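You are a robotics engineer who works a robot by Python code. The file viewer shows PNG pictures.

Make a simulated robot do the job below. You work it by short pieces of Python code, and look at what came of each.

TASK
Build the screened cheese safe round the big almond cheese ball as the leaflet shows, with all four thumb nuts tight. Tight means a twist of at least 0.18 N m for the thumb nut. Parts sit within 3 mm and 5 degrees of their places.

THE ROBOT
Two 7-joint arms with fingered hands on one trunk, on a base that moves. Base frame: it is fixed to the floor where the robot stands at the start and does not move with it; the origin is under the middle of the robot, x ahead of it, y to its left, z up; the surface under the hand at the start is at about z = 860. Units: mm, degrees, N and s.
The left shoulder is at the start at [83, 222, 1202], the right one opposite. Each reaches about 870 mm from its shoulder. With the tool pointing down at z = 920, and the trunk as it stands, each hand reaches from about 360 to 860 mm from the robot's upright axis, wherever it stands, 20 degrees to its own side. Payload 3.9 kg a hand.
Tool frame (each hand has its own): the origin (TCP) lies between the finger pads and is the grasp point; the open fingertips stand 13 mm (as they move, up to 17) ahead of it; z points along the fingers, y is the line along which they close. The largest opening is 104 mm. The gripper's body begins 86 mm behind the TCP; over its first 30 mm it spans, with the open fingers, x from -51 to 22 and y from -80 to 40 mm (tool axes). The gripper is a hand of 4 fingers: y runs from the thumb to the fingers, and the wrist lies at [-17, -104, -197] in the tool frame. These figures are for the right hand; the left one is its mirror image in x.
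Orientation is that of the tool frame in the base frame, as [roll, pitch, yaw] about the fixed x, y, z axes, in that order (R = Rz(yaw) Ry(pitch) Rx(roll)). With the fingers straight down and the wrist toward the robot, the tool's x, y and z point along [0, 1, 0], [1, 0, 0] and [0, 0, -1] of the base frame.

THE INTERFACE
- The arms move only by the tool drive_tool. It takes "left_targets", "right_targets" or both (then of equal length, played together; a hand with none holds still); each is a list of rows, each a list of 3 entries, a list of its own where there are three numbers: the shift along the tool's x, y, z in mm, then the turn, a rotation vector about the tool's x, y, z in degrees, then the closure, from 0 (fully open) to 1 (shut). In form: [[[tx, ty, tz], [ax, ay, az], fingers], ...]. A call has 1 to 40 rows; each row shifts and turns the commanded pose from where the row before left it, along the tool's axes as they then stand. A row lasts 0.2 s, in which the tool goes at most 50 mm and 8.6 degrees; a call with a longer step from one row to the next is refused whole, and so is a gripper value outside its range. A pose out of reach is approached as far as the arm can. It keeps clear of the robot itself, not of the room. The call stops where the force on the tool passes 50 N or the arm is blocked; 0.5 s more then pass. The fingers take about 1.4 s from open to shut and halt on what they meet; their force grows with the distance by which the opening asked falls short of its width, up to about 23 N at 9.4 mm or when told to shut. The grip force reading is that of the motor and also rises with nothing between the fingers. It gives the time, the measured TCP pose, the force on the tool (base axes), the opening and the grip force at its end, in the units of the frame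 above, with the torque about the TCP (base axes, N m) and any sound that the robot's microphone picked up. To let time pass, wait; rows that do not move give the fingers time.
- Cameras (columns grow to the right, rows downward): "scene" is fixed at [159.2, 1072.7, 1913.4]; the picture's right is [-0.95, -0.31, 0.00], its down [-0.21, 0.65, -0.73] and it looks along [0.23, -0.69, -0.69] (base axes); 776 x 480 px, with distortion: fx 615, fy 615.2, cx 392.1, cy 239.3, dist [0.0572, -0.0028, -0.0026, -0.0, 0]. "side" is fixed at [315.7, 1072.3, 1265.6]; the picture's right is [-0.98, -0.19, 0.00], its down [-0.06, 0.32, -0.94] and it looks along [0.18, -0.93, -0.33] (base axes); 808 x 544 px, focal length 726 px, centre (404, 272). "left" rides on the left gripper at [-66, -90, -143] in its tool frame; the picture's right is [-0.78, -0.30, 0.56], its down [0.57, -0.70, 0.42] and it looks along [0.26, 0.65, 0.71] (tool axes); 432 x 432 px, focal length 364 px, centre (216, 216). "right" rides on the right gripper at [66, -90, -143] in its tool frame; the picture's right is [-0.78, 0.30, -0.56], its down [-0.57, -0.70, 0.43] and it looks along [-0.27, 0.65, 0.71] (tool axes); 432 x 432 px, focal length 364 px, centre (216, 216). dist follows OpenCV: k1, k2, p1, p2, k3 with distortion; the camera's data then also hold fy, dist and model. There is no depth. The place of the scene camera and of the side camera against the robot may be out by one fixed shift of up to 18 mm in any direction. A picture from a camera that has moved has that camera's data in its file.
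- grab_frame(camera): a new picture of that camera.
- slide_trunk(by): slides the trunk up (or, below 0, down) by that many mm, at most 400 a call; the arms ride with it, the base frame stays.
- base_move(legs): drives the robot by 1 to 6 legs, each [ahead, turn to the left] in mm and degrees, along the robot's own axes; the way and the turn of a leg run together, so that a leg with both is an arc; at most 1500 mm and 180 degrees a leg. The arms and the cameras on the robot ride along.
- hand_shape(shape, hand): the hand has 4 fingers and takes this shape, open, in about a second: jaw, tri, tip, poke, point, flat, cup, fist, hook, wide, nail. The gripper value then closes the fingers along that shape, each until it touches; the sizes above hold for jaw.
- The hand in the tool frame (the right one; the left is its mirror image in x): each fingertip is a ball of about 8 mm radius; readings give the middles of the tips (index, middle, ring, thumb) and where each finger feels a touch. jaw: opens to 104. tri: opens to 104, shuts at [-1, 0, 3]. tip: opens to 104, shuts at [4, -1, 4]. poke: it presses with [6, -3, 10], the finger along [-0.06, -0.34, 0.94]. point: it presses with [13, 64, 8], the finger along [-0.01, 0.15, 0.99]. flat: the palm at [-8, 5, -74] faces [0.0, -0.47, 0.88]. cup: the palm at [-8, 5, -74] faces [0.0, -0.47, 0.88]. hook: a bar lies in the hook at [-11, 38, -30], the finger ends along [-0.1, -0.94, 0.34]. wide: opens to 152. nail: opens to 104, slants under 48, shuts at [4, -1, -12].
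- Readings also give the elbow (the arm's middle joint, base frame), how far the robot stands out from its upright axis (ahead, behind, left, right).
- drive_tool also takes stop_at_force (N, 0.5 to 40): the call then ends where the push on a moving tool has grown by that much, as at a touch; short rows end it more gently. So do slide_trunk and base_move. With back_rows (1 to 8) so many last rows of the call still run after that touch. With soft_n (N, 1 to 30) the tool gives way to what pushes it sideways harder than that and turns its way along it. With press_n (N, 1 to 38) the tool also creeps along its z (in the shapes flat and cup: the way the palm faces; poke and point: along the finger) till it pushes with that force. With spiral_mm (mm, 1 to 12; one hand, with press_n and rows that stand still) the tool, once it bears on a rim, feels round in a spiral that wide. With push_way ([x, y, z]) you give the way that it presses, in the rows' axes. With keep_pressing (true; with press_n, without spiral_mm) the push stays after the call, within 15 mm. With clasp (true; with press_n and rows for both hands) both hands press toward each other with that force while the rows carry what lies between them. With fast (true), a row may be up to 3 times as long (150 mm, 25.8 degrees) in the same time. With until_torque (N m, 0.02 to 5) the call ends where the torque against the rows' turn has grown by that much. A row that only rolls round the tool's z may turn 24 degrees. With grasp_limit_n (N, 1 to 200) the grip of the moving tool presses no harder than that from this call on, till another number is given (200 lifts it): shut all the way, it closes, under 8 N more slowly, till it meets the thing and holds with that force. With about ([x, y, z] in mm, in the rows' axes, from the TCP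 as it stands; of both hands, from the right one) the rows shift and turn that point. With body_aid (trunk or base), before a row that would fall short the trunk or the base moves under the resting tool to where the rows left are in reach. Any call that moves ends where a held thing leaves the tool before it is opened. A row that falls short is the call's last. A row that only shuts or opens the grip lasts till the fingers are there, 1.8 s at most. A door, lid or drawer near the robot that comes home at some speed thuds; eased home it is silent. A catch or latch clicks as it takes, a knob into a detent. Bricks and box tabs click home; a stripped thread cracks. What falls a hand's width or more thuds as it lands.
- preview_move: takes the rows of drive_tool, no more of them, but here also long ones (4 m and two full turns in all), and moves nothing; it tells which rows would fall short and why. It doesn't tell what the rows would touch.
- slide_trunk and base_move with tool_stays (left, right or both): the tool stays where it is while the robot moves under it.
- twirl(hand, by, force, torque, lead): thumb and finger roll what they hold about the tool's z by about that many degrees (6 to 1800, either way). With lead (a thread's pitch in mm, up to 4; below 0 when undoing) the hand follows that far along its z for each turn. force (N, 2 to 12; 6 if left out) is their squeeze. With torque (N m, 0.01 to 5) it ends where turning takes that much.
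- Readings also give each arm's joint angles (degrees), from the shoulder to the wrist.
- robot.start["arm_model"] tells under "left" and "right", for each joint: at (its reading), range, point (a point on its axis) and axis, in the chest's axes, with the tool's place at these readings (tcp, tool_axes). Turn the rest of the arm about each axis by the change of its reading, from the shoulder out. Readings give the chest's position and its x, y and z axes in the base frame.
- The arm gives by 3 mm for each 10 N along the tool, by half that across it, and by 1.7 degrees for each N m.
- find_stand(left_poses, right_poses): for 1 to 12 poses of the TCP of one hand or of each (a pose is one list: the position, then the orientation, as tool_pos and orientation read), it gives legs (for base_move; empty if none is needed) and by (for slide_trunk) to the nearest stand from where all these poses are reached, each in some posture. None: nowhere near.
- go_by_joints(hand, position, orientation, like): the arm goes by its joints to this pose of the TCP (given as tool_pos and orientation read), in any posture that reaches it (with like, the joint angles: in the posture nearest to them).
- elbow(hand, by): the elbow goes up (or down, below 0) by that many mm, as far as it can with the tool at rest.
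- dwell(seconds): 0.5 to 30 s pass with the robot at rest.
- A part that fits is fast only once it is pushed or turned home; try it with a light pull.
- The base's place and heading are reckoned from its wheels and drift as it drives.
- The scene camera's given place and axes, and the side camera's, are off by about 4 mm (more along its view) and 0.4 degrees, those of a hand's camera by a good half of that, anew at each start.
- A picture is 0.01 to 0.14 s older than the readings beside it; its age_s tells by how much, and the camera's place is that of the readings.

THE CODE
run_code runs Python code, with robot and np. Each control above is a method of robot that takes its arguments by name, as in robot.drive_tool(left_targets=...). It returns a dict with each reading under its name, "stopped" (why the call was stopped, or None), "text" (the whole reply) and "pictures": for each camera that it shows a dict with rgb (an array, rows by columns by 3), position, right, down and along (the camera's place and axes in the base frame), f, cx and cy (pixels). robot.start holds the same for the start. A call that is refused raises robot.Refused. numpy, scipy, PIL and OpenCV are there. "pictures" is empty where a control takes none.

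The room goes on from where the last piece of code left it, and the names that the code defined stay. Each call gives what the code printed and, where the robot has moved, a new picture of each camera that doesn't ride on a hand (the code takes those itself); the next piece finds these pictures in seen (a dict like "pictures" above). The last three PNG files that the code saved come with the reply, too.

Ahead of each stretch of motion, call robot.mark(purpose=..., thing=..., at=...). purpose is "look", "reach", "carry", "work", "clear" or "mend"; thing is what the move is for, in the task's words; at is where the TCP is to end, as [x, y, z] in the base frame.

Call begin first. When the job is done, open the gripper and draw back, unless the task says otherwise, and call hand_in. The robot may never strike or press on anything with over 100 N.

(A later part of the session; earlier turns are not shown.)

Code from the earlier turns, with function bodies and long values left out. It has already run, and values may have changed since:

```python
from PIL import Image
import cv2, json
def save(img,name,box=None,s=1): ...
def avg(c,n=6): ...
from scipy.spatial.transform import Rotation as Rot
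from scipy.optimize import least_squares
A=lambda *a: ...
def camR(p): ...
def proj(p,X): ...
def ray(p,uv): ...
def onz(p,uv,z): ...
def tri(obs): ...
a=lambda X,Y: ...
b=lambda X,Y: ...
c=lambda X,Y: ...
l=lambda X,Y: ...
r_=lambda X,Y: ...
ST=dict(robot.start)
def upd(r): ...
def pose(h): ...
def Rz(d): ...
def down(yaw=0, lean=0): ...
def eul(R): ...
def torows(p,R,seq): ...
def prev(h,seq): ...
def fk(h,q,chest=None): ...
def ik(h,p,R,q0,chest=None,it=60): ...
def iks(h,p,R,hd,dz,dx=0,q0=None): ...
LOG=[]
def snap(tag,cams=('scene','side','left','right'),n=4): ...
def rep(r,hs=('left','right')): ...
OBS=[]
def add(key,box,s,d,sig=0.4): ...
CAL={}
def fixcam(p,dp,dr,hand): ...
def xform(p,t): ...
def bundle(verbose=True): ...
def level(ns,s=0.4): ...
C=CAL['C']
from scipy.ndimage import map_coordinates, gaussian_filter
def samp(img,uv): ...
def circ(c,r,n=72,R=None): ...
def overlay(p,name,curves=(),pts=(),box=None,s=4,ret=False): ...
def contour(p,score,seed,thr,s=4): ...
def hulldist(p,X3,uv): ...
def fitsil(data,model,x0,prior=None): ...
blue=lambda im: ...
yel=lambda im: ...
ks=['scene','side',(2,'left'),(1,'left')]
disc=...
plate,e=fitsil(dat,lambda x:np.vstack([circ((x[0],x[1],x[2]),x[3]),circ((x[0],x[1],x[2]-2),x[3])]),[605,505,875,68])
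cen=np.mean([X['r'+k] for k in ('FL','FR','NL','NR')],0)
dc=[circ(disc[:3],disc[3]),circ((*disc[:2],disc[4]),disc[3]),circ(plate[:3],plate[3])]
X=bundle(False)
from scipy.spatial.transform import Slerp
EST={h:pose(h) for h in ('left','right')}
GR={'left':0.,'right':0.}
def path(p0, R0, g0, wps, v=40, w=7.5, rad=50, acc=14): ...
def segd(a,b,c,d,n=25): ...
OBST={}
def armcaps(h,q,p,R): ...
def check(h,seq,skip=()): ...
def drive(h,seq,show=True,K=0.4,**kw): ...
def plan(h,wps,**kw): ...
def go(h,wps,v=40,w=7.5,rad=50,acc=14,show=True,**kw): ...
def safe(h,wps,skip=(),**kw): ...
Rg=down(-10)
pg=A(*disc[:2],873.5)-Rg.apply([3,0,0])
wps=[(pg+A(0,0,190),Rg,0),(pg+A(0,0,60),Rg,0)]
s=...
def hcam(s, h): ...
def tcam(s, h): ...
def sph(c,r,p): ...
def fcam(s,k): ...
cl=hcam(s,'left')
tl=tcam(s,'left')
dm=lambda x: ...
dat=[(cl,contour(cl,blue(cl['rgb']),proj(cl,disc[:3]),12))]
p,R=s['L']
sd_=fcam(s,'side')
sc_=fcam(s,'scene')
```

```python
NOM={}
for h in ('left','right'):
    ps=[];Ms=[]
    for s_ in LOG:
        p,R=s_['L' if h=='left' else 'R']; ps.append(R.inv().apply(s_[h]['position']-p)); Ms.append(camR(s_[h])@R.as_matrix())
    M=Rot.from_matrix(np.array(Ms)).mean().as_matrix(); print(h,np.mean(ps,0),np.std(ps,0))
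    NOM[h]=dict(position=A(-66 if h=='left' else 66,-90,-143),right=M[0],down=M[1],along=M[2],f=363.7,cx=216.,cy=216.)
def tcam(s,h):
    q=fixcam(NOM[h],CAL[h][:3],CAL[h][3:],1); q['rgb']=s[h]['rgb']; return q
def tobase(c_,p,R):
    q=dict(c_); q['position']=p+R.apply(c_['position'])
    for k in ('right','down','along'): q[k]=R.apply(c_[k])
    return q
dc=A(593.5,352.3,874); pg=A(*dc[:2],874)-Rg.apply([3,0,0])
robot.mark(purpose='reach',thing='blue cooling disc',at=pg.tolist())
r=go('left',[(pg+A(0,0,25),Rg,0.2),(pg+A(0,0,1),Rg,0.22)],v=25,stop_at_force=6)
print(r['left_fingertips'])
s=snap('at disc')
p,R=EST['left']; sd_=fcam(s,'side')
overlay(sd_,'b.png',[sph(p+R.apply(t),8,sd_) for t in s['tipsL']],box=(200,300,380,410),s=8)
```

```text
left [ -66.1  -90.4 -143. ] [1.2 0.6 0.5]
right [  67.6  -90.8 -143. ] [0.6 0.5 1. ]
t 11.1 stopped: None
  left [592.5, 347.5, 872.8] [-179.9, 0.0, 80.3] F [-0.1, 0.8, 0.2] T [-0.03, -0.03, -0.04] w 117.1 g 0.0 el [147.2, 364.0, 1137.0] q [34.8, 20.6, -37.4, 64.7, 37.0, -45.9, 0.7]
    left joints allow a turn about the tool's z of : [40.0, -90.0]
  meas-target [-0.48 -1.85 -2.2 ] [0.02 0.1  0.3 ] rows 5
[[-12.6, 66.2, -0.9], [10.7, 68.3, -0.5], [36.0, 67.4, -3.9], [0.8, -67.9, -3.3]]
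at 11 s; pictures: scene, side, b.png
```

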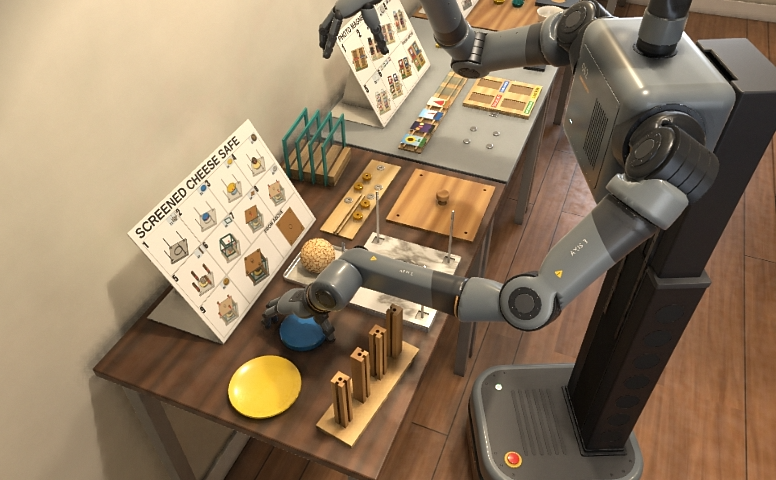

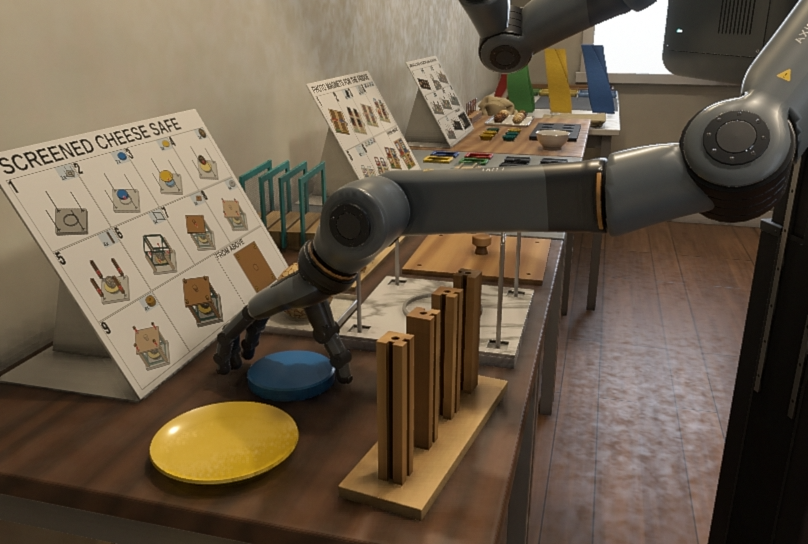

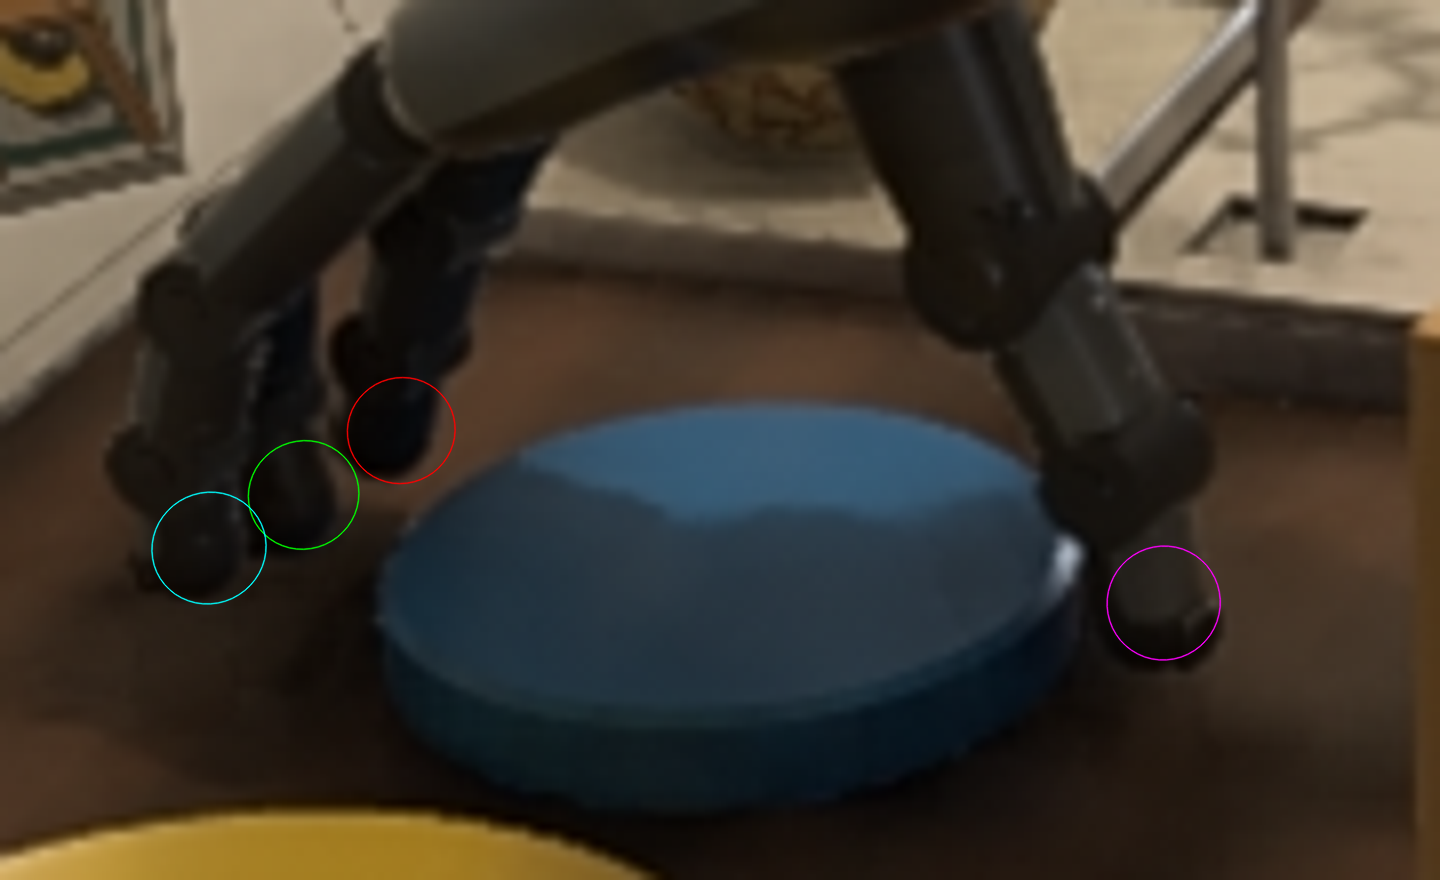

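```python
pg=A(*pg[:2],872.6)
r=drive('left',[(pg,Rg,0.24),(pg,Rg,1.0)],grasp_limit_n=14)
print(r['text'])
s=snap('disc gripped')
save(s['side']['rgb'],'b.png',(200,300,380,410),7); save(s['left']['rgb'],'a.png',s=2.5)
```

```text
t 12.8 stopped: None
  left [592.6, 348.8, 872.1] [180.0, -0.1, 79.8] F [-1.1, -1.1, 0.5] T [0.04, 0.12, 0.03] w 87.5 g 14.2 el [147.8, 364.3, 1139.0] q [35.0, 20.7, -37.5, 64.2, 37.8, -45.7, -0.3]
    left_touch : [[-10.6, 45.0, 2.3], [9.5, 45.2, 3.5], None, [0.3, -53.0, -1.0]]
    left joints allow a turn about the tool's z of : [40.0, -90.0]
  meas-target [-0.38 -0.55 -0.5 ] [ 0.1  -0.02 -0.2 ] rows 2
t: 12.8
left_tool_pos: [592.6, 348.8, 872.1]
left_orientation: [180.0, -0.1, 79.8]
left_force: [-1.1, -1.1, 0.5]
left_torque: [0.04, 0.12, 0.03]
left_gripper_width: 87.5
left_gripper_force: 14.2
left_shape: wide
left_fingertips: [[-10.8, 50.5, 3.8], [11.2, 51.6, 2.7], [34.0, 47.1, 0.3], [-0.3, -59.8, 1.3]]
left_touch: [[-10.6, 45.0, 2.3], [9.5, 45.2, 3.5], -, [0.3, -53.0, -1.0]]
left_joint angles: [35.0, 20.7, -37.5, 64.2, 37.8, -45.7, -0.3]
left_elbow: [147.8, 364.3, 1139.0]
right_tool_pos: [603.7, -46.9, 1308.9]
right_orientation: [-179.9, 0.0, 110.5]
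right_force: [-0.2, -0.5, 0.0]
right_torque: [-0.02, 0.01, 0.05]
right_gripper_width: 103.7
right_gripper_force: 0.0
right_shape: jaw
right_fingertips: [[12.0, 59.4, 3.0], [-11.2, 60.4, 4.1], [-34.5, 60.5, -0.3], [0.2, -60.0, 1.1]]
right_joint angles: [41.3, 43.8, -3.3, 122.7, 45.6, -115.1, 36.5]
right_elbow: [397.9, -271.8, 1220.2]
left joints allow a turn about the tool's z of: [40.0, -90.0]
trunk travel left (down, up): [-800.0, 140.0]
robot x, y, heading: [-2.6, 1.1, 20.6]
stands out: [757.0, 236.0, 368.0, 473.0]
chest position: [0.3, 0.4, 1347.2]
chest axes: [[0.9357, 0.3529, 0.0], [-0.3529, 0.9357, 0.0], [0.0, 0.0, 1.0]]
at 13 s; pictures: scene, side, b.png, a.png
```

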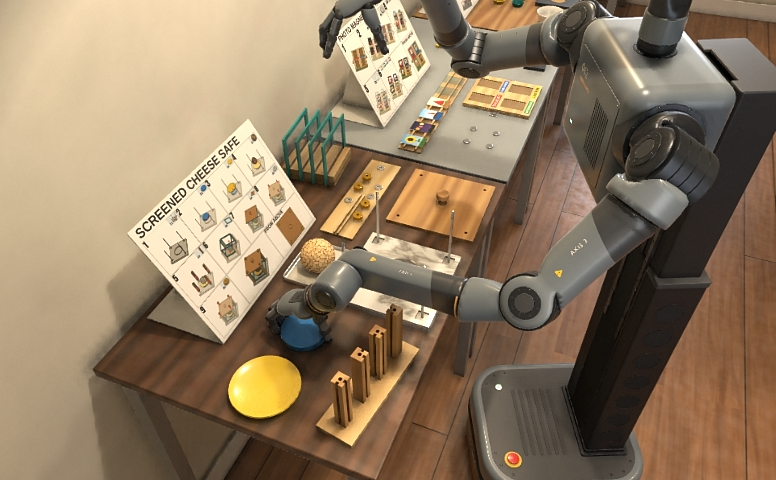

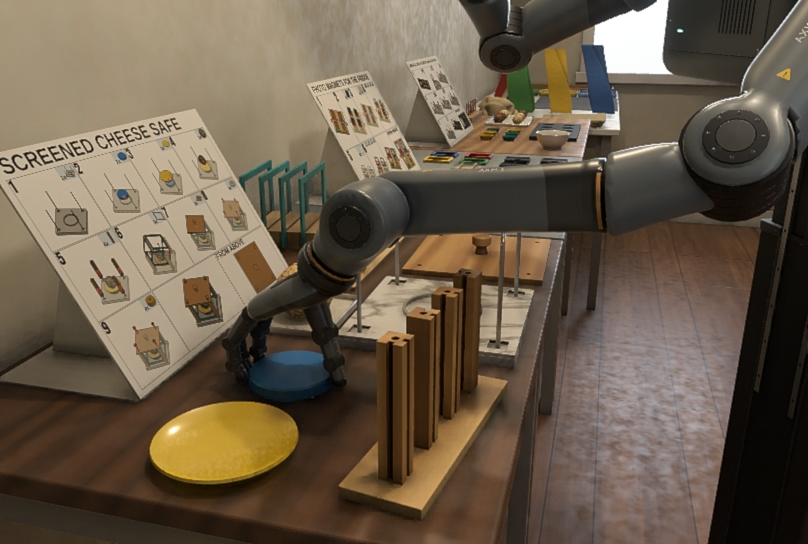

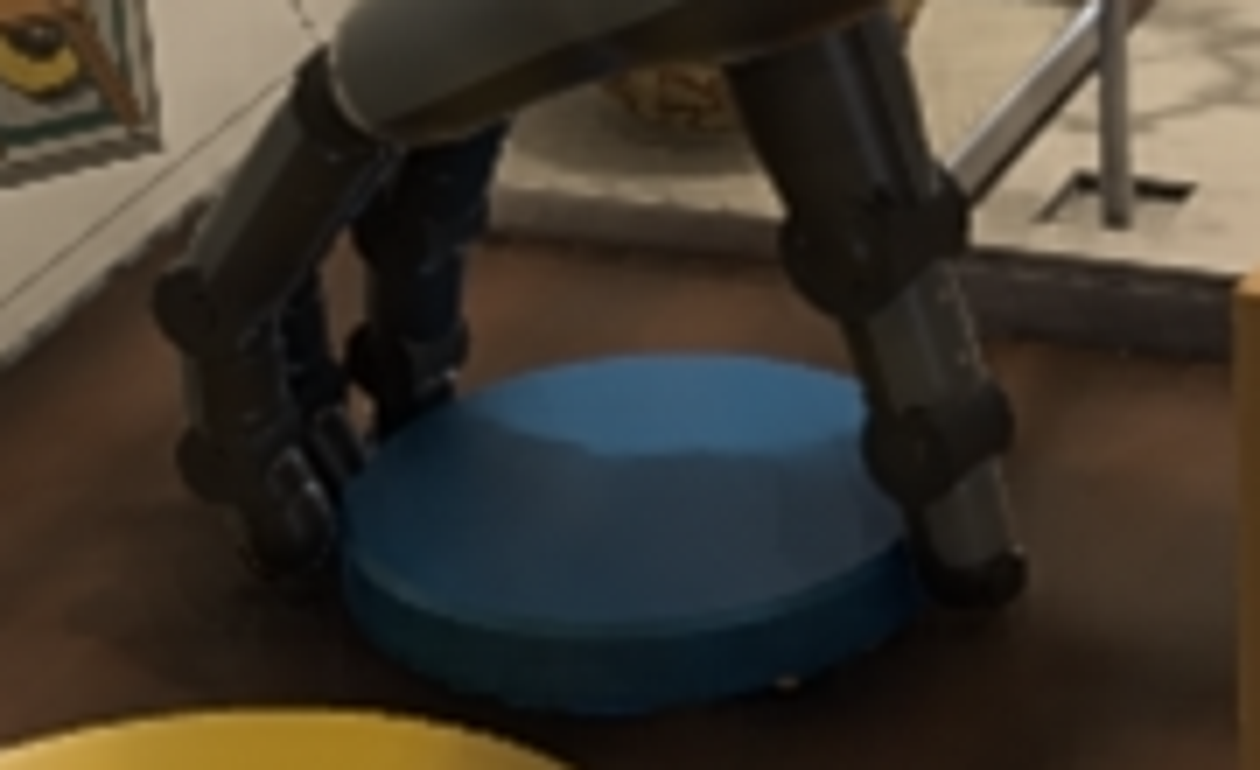

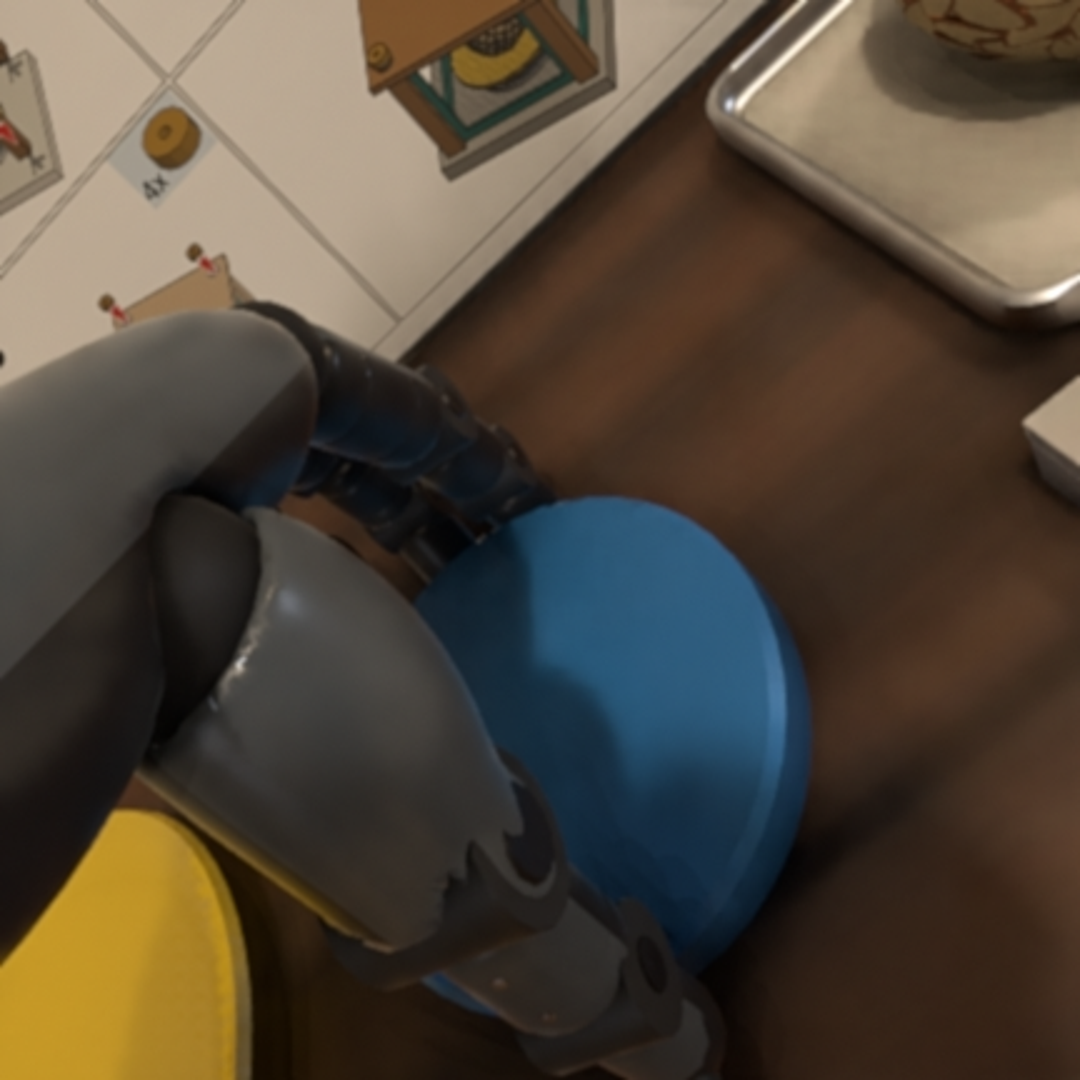

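```python
cen=np.mean([X['r'+k] for k in ('FL','FR','NL','NR')],0)
R2=down(-21); off=A(1,-3.5,0); pc=A(*cen[:2],0)-R2.apply(off)
p0=EST['left'][0]
wps=[(A(*p0[:2],1070),Rg,1),(A(*pc[:2],1070),R2,1),(A(*pc[:2],912),R2,1)]
if safe('left',wps+[(A(*pc[:2],891),R2,1)],rad=40):
    robot.mark(purpose='carry',thing='blue cooling disc',at=[*pc[:2],891])
    r=go('left',wps,rad=40); print(r['left_fingertips'])
    s=snap('disc over ring'); save(s['left']['rgb'],'a.png',s=3)
```

```text
check ({'upper': (208, 'post4'), 'fore': (23, 'rodNL'), 'hand': (20, 'rodNL'), 'cam': (21, 'rodNR')}, np.float64(0.1), array([ 15.,  25., -54., 104.,  14., -57.,  21.])) every row is in reach
t 16.7 stopped: None
  left [449.8, 149.7, 916.3] [179.9, 0.3, 69.0] F [0.7, -0.1, -1.2] T [0.03, 0.01, 0.04] w 88.6 g 14.9 el [46.0, 358.0, 1091.6] q [15.6, 25.1, -52.5, 108.0, 15.4, -60.6, 20.6]
    left_touch : [[-9.5, 42.9, 4.8], [10.3, 44.0, 3.7], [30.2, 37.8, 0.1], [0.9, -53.9, 2.2]]
    left joints allow a turn about the tool's z of : [210.0, -70.0]
  meas-target [0.88 2.86 4.3 ] [-0.32  0.01  0.  ] rows 18
[[-11.4, 47.8, 4.3], [10.7, 49.5, 3.0], [33.0, 42.0, -0.3], [-0.3, -59.8, 1.3]]
at 17 s; pictures: scene, side, a.png
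```

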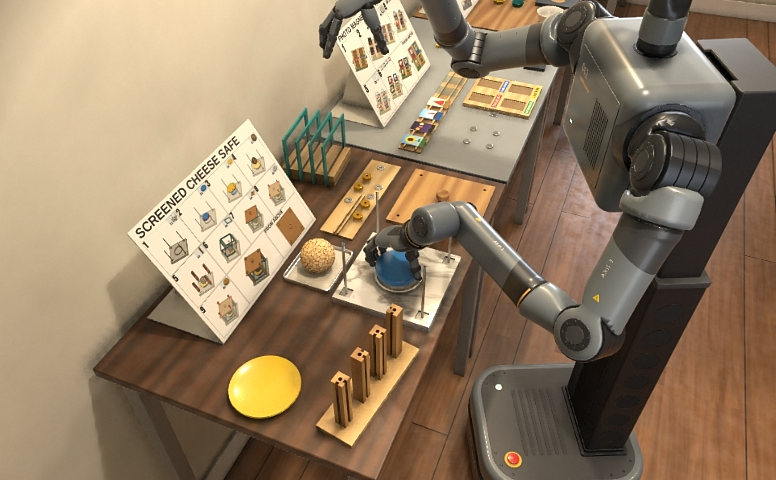

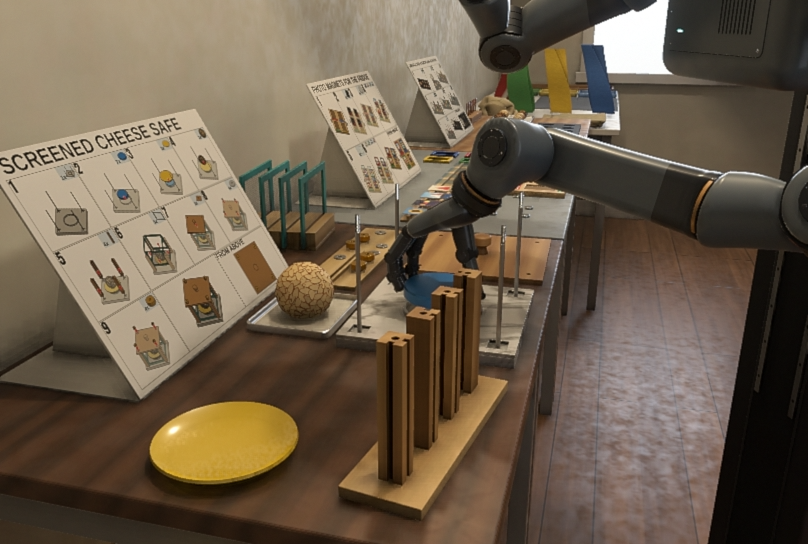

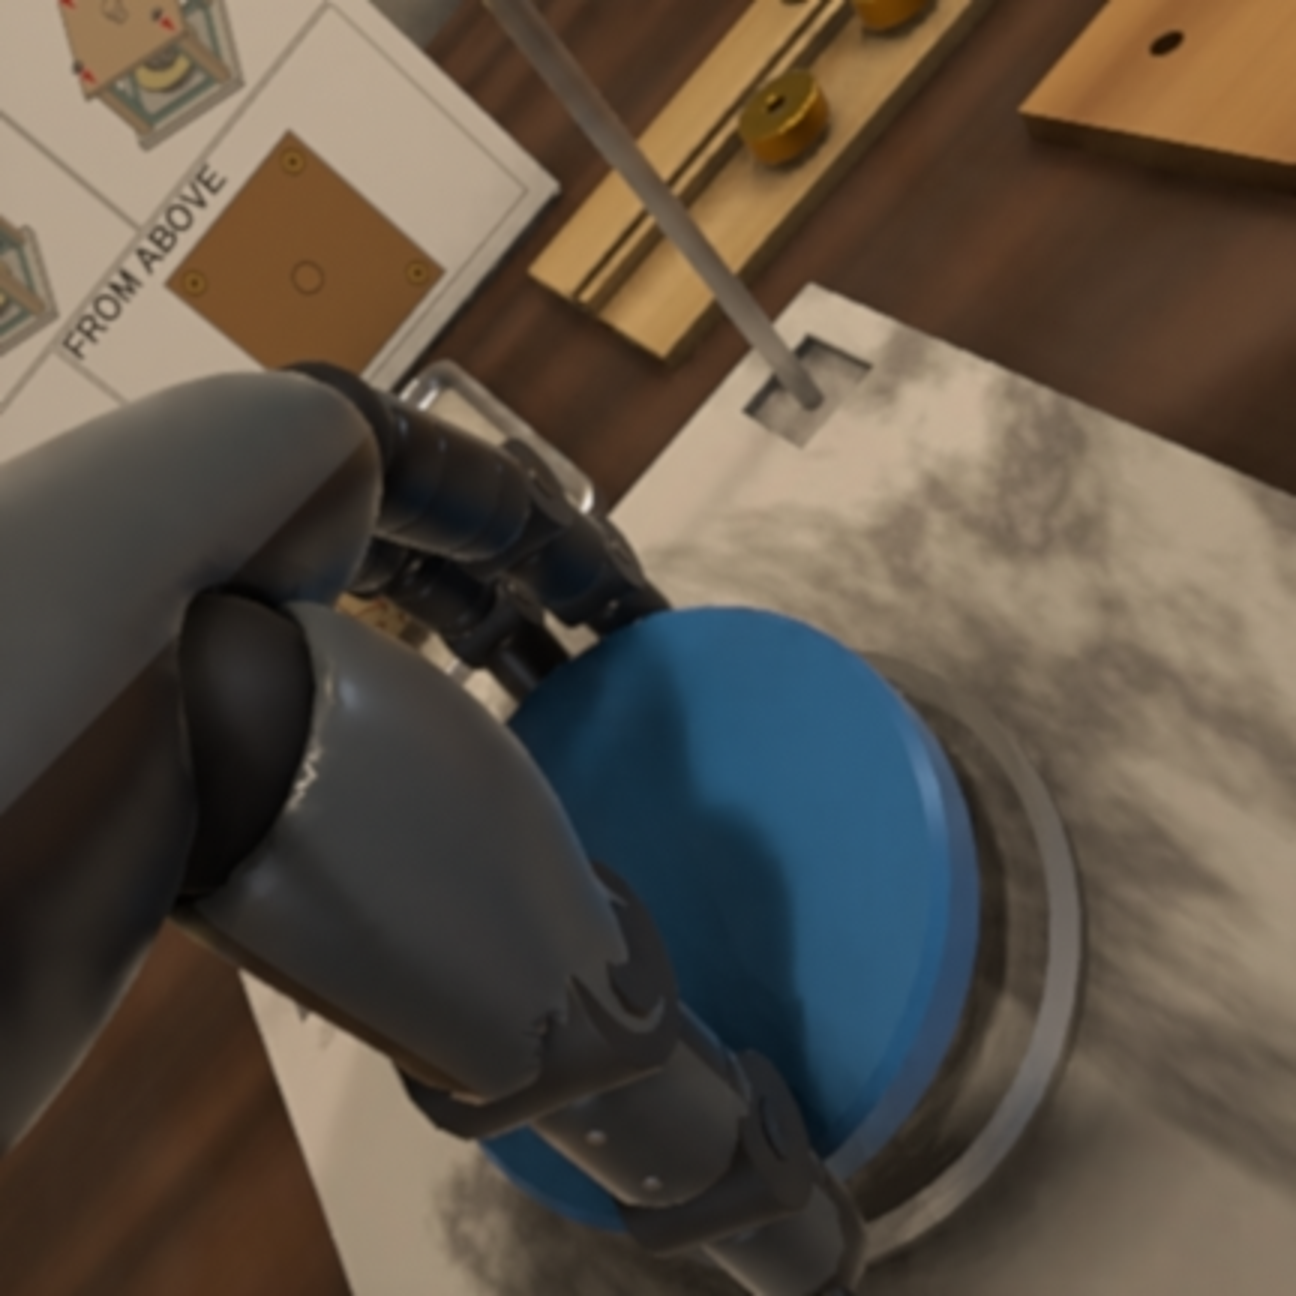

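```python
def altpose(s,h):
    p,R=s['L' if h=='left' else 'R']; Rc=Rot.from_matrix(camR(s[h]).T@camR(NOM[h]))
    return s[h]['position']-Rc.apply(NOM[h]['position']),Rc
def fkw(h):
    Z=Rot.from_matrix(A(ST['chest axes'])); t,Q,_,_=fk(h,ST[h+'_joint angles'],(0,0,0)); return Z.inv().apply(t) if False else Rz(ST['robot x, y, heading'][2]).apply(t)+A(ST['chest position'])
print('target',pc,'meas',s['L'][0],'cam',altpose(s,'left')[0],eul(altpose(s,'left')[1]),'fk',fkw('left'),ST['chest position'])
for i in range(len(LOG)): print(LOG[i]['tag'],LOG[i]['L'][0],altpose(LOG[i],'left')[0],LOG[i]['R'][0],altpose(LOG[i],'right')[0])
i=len(LOG)-1
add((i,'left'),(0,0),3,dict(sFR=(810,283),bFR=(812,400),hFL=(1166,43),lFL=(1019,110),nut4=(773,102),tFL=(528,270),tNL=(664,358),LBR=(560,186),Ab=(289,129),Aa=(165,284),Ac=(444,271)))
add((i-1,'left'),(0,0),2.5,dict(sFL=(1023,424)))
X=bundle()
cen=np.mean([X['r'+k] for k in ('FL','FR','NL','NR')],0); print('cen',cen)
cl=CAL['C'][(i,'left')]
cc=contour(cl,blue(cl['rgb']),(270,280),12)
print(fitsil([(cl,cc)],dm,[445,149,915,50],lambda x:[(x[3]-50.5)*30]))
C=CAL['C']
for k in ('scene','side'):
    c_=fcam(s,k); 
dat=[(cl,cc)]+[(fcam(s,k),contour(fcam(s,k),blue(s[k]['rgb']),uv,10)) for k,uv in (('scene',(395,272)),('side',(425,290)))]
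dd,e=fitsil(dat,dm,[445,149,915,50]); print(dd,e)
overlay(cl,'a.png',[circ(dd[:3],dd[3]-1.5),circ(dd[:3]-A(0,0,12.5),dd[3]),circ((*cen[:2],882.5),51),circ((*cen[:2],882.5),56)],box=(150,180,380,432),s=5)
```

```text
target [448.9 146.8   0. ] meas [449.8 149.7 916.3] cam [449.9 149.  914.4] [179.86559019014948, 0.2154609697479789, 69.00235939945243] fk [450.4 148.6 915.9] [0.4, 0.5, 1347.2]
start [ 569.   238.1 1126.1] [ 569.2  237.7 1125.7] [ 549.5 -256.9 1158.6] [ 548.3 -255.8 1159.2]
up [ 571.1  237.4 1273.9] [ 570.   239.3 1273.7] [ 549.8 -256.9 1308.8] [ 548.9 -255.4 1309.8]
turned [ 449.3  425.7 1274.6] [ 449.9  424.2 1275.5] [ 604.8  -46.6 1309.8] [ 603.2  -44.5 1308.2]
over disc [593.7 347.7 935.5] [592.8 347.7 935.3] [ 603.8  -46.8 1308.9] [ 603.1  -45.6 1309. ]
at disc [592.5 347.5 872.8] [592.  348.1 875.2] [ 604.1  -46.8 1308.8] [ 603.4  -45.6 1308.9]
disc gripped [592.6 348.8 872.1] [591.9 348.1 872.3] [ 603.7  -46.9 1308.9] [ 603.   -45.7 1309.1]
disc over ring [449.8 149.7 916.3] [449.9 149.  914.4] [ 603.9  -46.7 1308.9] [ 603.1  -45.6 1309. ]
cost 38.699648235826686 228 shift [ 4.06 -1.67 -3.4 ] scene [ 0.77  0.54 -0.33  0.03 -0.21 -0.02] side [-0.13 -0.81 -0.21  0.12  0.08  0.12] 
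left [-0.99  0.53  0.38  0.12  0.01 -0.11] [1.6  1.55 1.62 0.13 0.13 0.13] 
right [ 0.33 -0.35  0.31 -0.19 -0.37 -0.16] [1.84 1.76 1.67 0.17 0.18 0.13] odo [-0.03  0.7  -0.02]
(0, 'left') [-0.31  0.18  0.21  0.    0.01  0.01]
(0, 'right') [ 0.01 -0.5  -0.6  -0.03  0.    0.02]
(1, 'left') [ 0.35 -0.38 -0.44 -0.04 -0.01 -0.01]
(1, 'right') [-0.33  0.37  0.59  0.    0.   -0.02]
(2, 'left') [0.   0.52 0.13 0.07 0.   0.01]
(2, 'right') [ 0.36  0.08  0.05  0.02 -0.03 -0.01]
(5, 'left') [-0.55  0.32  0.32  0.01  0.01 -0.  ]
(6, 'left') [ 0.37 -0.59 -0.18 -0.03 -0.02 -0.02]
  big scene rFR [0.2 1. ]
cen [ 446.   150.  1031.8]
(array([419.2, 143.6, 957.4,  35.5]), np.float64(0.6484674691795241))
[448.2 153.2 917.3  50.2] 0.8380722630752595
at 17 s; pictures: a.png
```

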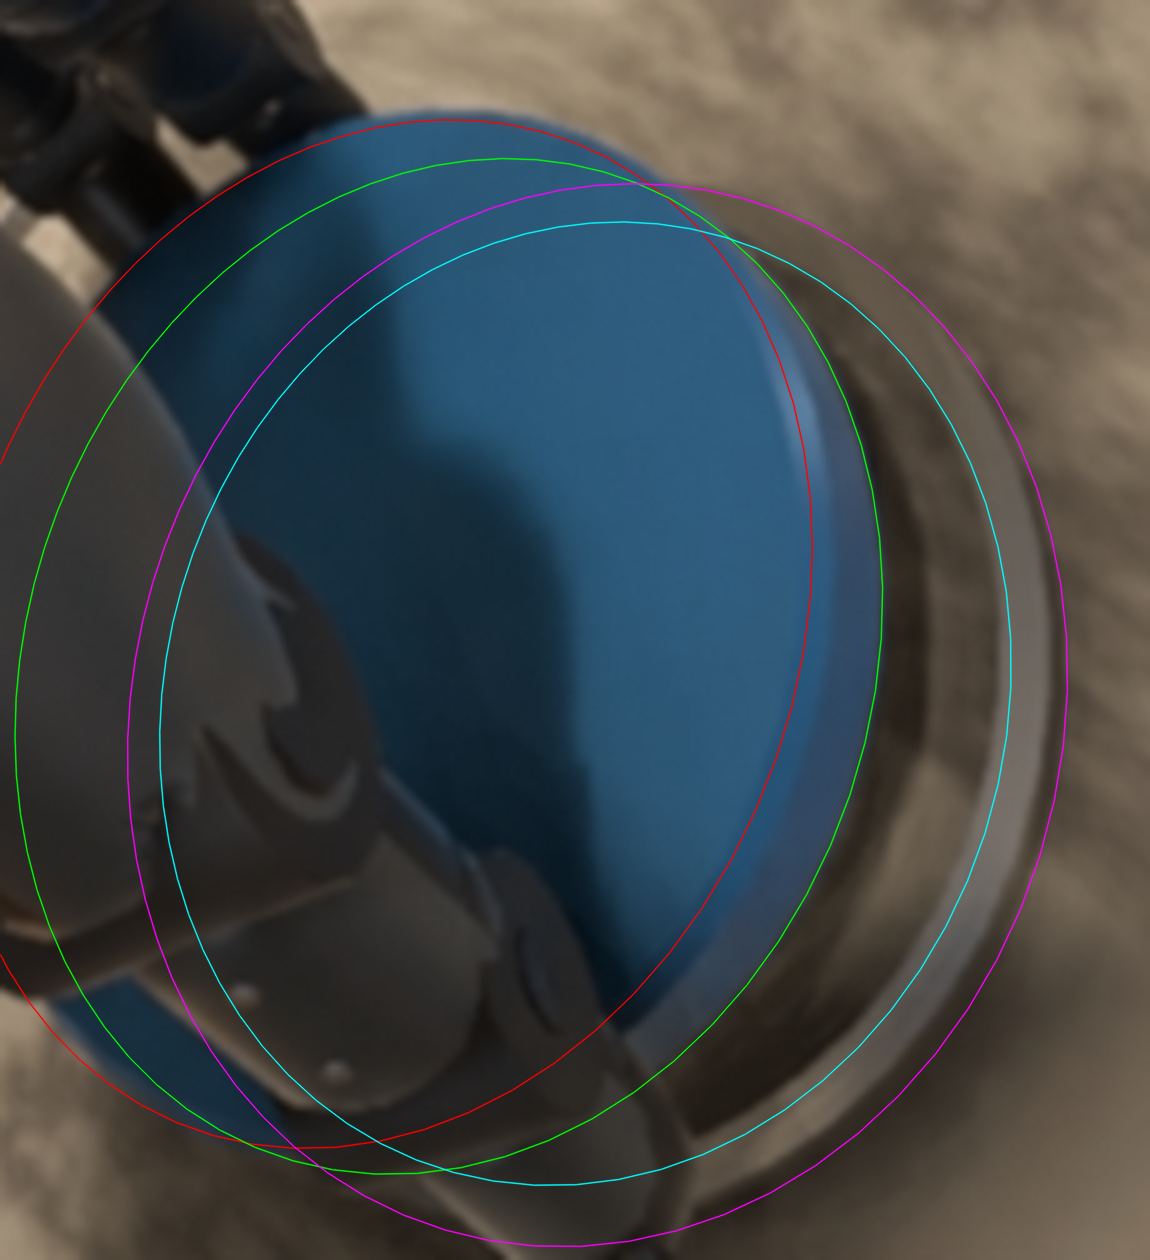

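```python
def fuse(s,h):
    p,R=s['L' if h=='left' else 'R']; q,Q=altpose(s,h)
    return (p+q)/2,Rot.concatenate([R,Q]).mean()
def findedges(p,U,rng=3,step=.2,pol=None):
    t=np.gradient(U,axis=0); t/=np.linalg.norm(t,axis=1)[:,None]+1e-9; n=np.stack([t[:,1],-t[:,0]],1)
    ds=np.arange(-rng-.6,rng+.61,step); im=p['rgb'].astype(float)**.75
    v=sum(samp(im,U[:,None,:]+n[:,None,:]*ds[None,:,None]+t[:,None,:]*o) for o in (-.8,0,.8))/3
    g=gaussian_filter(v,(0,.45/step,0),order=(0,1,0))/step
    m=np.linalg.norm(g,axis=2) if pol is None else np.maximum(g@A(pol),0)
    m=m*np.exp(-.5*(ds/(rng*1.2))**2); k=m[:,3:-3].argmax(1)+3; i=np.arange(len(U))
    a_,b_,c_=m[i,k-1],m[i,k],m[i,k+1]; d=ds[k]+step*np.clip(.5*(a_-c_)/(a_-2*b_+c_-1e-9),-1,1)
    H,W=im.shape[:2]; ok=(b_>=a_)&(b_>=c_)&(U[:,0]>2)&(U[:,0]<W-2)&(U[:,1]>2)&(U[:,1]<H-2)
    return U+n*d[:,None],n,b_*ok
def edgefit(items,x0,prior=None,rngs=(4,2.5,1.5),thr=0.8):
    x=A(x0)
    for rng in rngs:
        E=[findedges(it[0],proj(it[0],it[1](x)),rng,pol=it[2] if len(it)>2 else None) for it in items]
        def res(x):
            o=[((proj(it[0],it[1](x))-e[0])*e[1]).sum(1)[e[2]>thr] for it,e in zip(items,E)]
            if prior: o.append(prior(x))
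            return np.concatenate(o)
        sol=least_squares(res,x,loss='soft_l1',f_scale=.25); x=sol.x
    edgefit.E=E; edgefit.sd=np.sqrt(np.diag(np.linalg.pinv(sol.jac.T@sol.jac)))*0.5
    return x,np.median(np.abs(sol.fun))
def arc(c,r,a0,a1,n=30,R=None):
    t=np.radians(np.linspace(a0,a1,n)); v=np.stack([r*np.cos(t),r*np.sin(t),0*t],1); return A(c)+(v if R is None else R.apply(v))
def showfit(p,items,x,name,box,s_=5,ret=False):
    cv=[]; 
    for it in items:
        if it[0] is p: c_=it[1](x); cv.append(np.vstack([c_,c_[::-1]]))
    return overlay(p,name,cv,box=box,s=s_,ret=ret)
# pixel picks
pk=lambda L:[(150+x/5,180+y/5) for x,y in L]
def ang(uv,c,z): v=onz(cl,uv,z)-A(*c[:2],z); return np.degrees(np.arctan2(v[1],v[0])),np.hypot(*v[:2])
print([np.round(ang(u,dd,dd[2]),1) for u in pk([(100,295),(320,125),(450,108),(660,178),(55,1010),(200,1122)])])
print([np.round(ang(u,dd,dd[2]-13),1) for u in pk([(780,295),(874,520),(650,1072)])])
print([np.round(ang(u,cen,884),1) for u in pk([(720,200),(950,350),(1050,620),(950,1010),(700,1205),(900,365),(1000,700),(700,1143)])])
```

```text
[array([-3.5, 49.5]), array([-41.6,  51.2]), array([-60.8,  50.1]), array([-92.8,  49.8]), array([98.7, 47.2]), array([123. ,  48.1])]
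[array([-104.6,   49.9]), array([-132.9,   49.8]), array([167.2,  49.6])]
[array([-73.2,  54.7]), array([-108.3,   55. ]), array([-138.7,   55. ]), array([-175.9,   55.3]), array([153.6,  54.9]), array([-106.2,   50.1]), array([-146.8,   50.5]), array([155.7,  50.3])]
at 17 s; pictures: none, as the robot has not moved
```

```python
sd_=fcam(s,'side'); sc_=fcam(s,'scene')
it_r=[(cl,lambda x:arc((x[0],x[1],x[2]),x[3],-205,-105)),(cl,lambda x:arc((x[0],x[1],x[2]),x[4],-200,-115))]
xr,e=edgefit(it_r,[*cen[:2],884,50.4,55],lambda x:[(x[2]-883.8)*5,(x[0]-cen[0])*.5,(x[1]-cen[1])*.5],rngs=(2.5,1.5)); print('ring',xr,e)
it_d=[(cl,lambda x:arc((x[0],x[1],x[2]),x[3]-1.5,-85,-45)),(cl,lambda x:arc((x[0],x[1],x[2]),x[3]-1.5,-18,-6,8)),(cl,lambda x:arc((x[0],x[1],x[2]-12.8),x[3],-190,-115)),(cl,lambda x:arc((x[0],x[1],x[2]-1.5),x[3],100,122,15))]
xd,e=edgefit(it_d,dd,lambda x:[(x[3]-50)*5]); print('disc',xd,e,edgefit.sd)
showfit(cl,it_d,xd,'a.png',(150,180,380,432))
overlay(sc_,'b.png',[circ(xd[:3],xd[3]),circ(xd[:3]-A(0,0,14),xd[3]),circ(xr[:3],xr[4])],box=(360,235,440,305),s=12)
overlay(sd_,'c.png',[circ(xd[:3],xd[3]),circ(xd[:3]-A(0,0,14),xd[3]),circ(xr[:3],xr[4])],box=(385,255,495,330),s=12)
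print(fuse(s,'left')[0],X['sFL'])
```

```text
ring [446.8 149.6 883.8  50.8  55.2] 0.07411397744722126
disc [448.5 152.  917.6  50. ] 0.2996036327750825 [0.2 0.1 0.3 0.1]
[449.8 149.4 915.3] [567.6 255.8 879.3]
at 17 s; pictures: a.png, b.png, c.png
```

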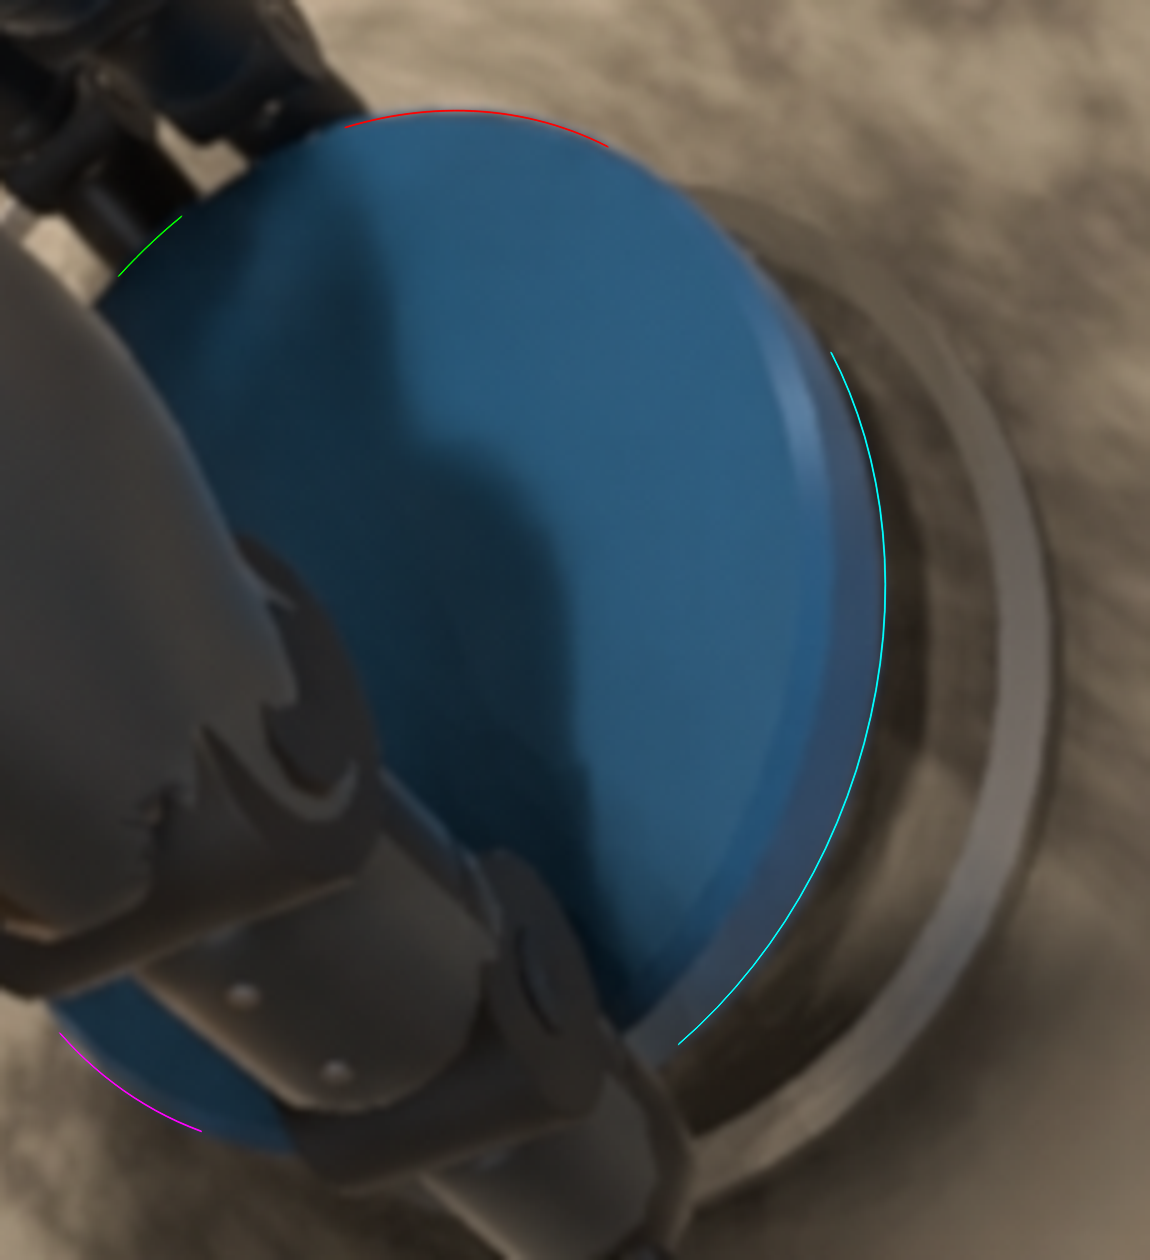

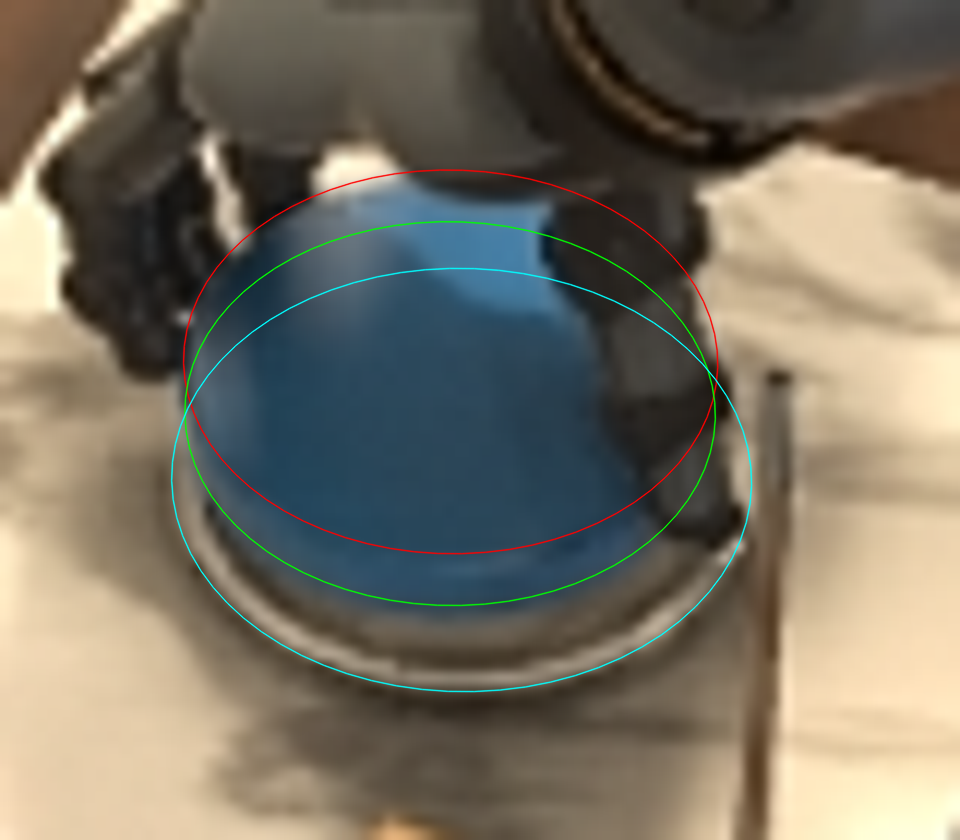

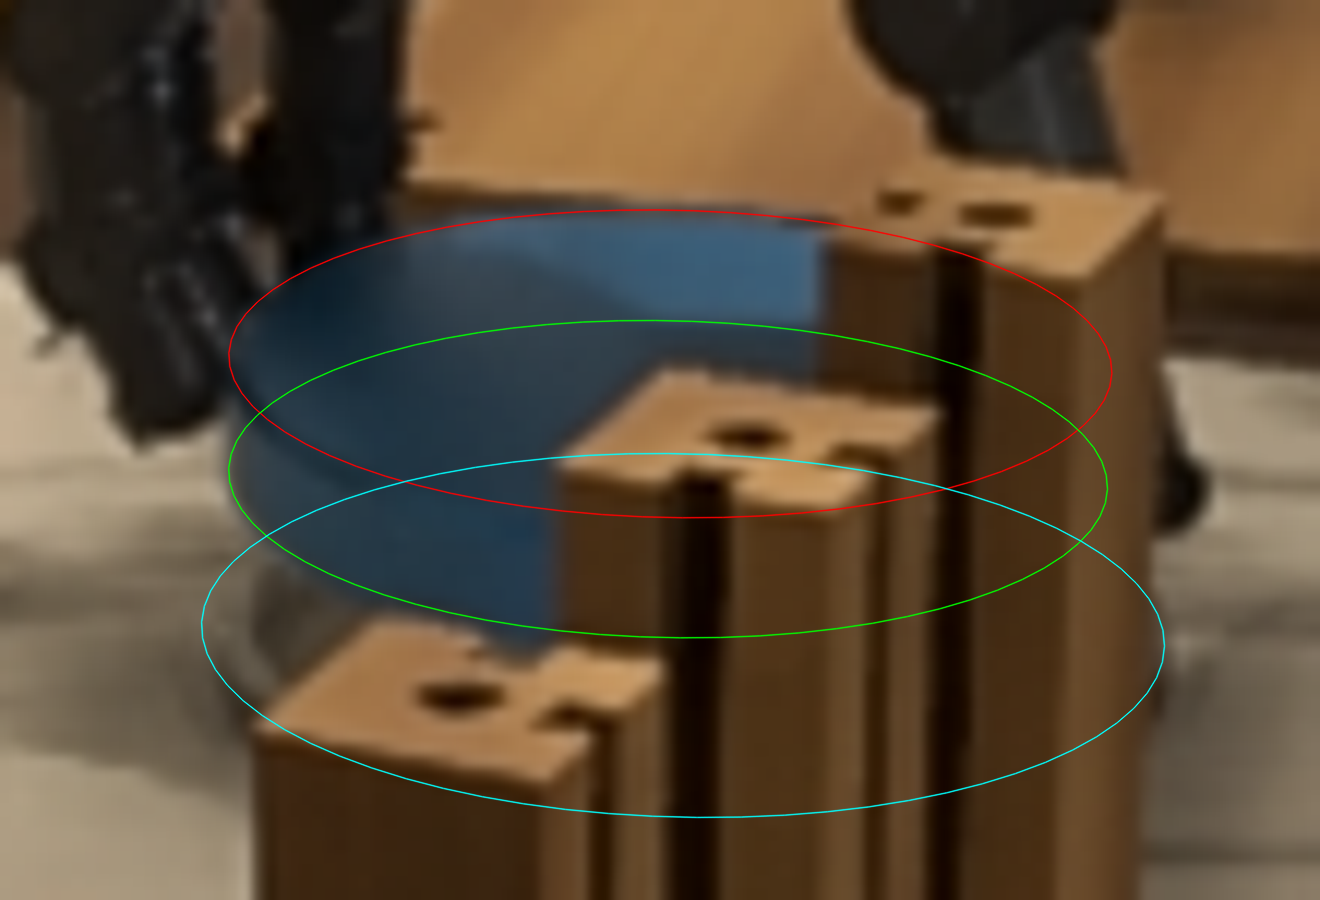

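```python
def darc(x,dz,dr,a0,a1,n=25):
    R=Rot.from_rotvec(np.radians([x[4],x[5],0])); return arc(A(x[:3])+R.apply([0,0,dz]),x[3]+dr,a0,a1,n,R)
it_d=[(cl,lambda x:darc(x,0,-1.5,-85,-45)),(cl,lambda x:darc(x,0,-1.5,-18,-6,8)),(cl,lambda x:darc(x,-12.6,0,-190,-115)),(cl,lambda x:darc(x,-1.5,0,100,122,15)),
 (sc_,lambda x:darc(x,-13,-.3,55,150)),(sd_,lambda x:darc(x,-13,-.3,20,55,12)),(sd_,lambda x:darc(x,0,-1.5,-100,-55,12))]
xd2,e=edgefit(it_d,[*xd,-1.5,0],lambda x:[(x[3]-50)*5],rngs=(3,2,1.5)); print('disc',xd2,e,edgefit.sd)
showfit(cl,it_d,xd2,'a.png',(150,180,380,432),4)
EST['left']=fuse(s,'left'); p,R=EST['left']
Rt=Rot.from_rotvec(np.radians([xd2[4],xd2[5],0]))
dloc=R.inv().apply(xd2[:3]+Rt.apply([0,0,-14])-p); Rn=Rt.inv()*R; print('bottom centre in tool',dloc)
tgt=A((xr[0]+cen[0])/2,(xr[1]+cen[1])/2,879.3); pn=tgt-Rn.apply(dloc); print(pn,eul(Rn))
```

```text
disc [448.5 153.  916.7  50.1  -3.1  -1.5] 0.14673745952782533 [0.1 0.1 0.1 0.1 0.2 0.3]
bottom centre in tool [ 2.3 -2.  12.6]
[447.7 146.3 891.7] [-177.62363742462233, -2.1341980749790106, 68.96032700257398]
at 17 s; pictures: a.png
```

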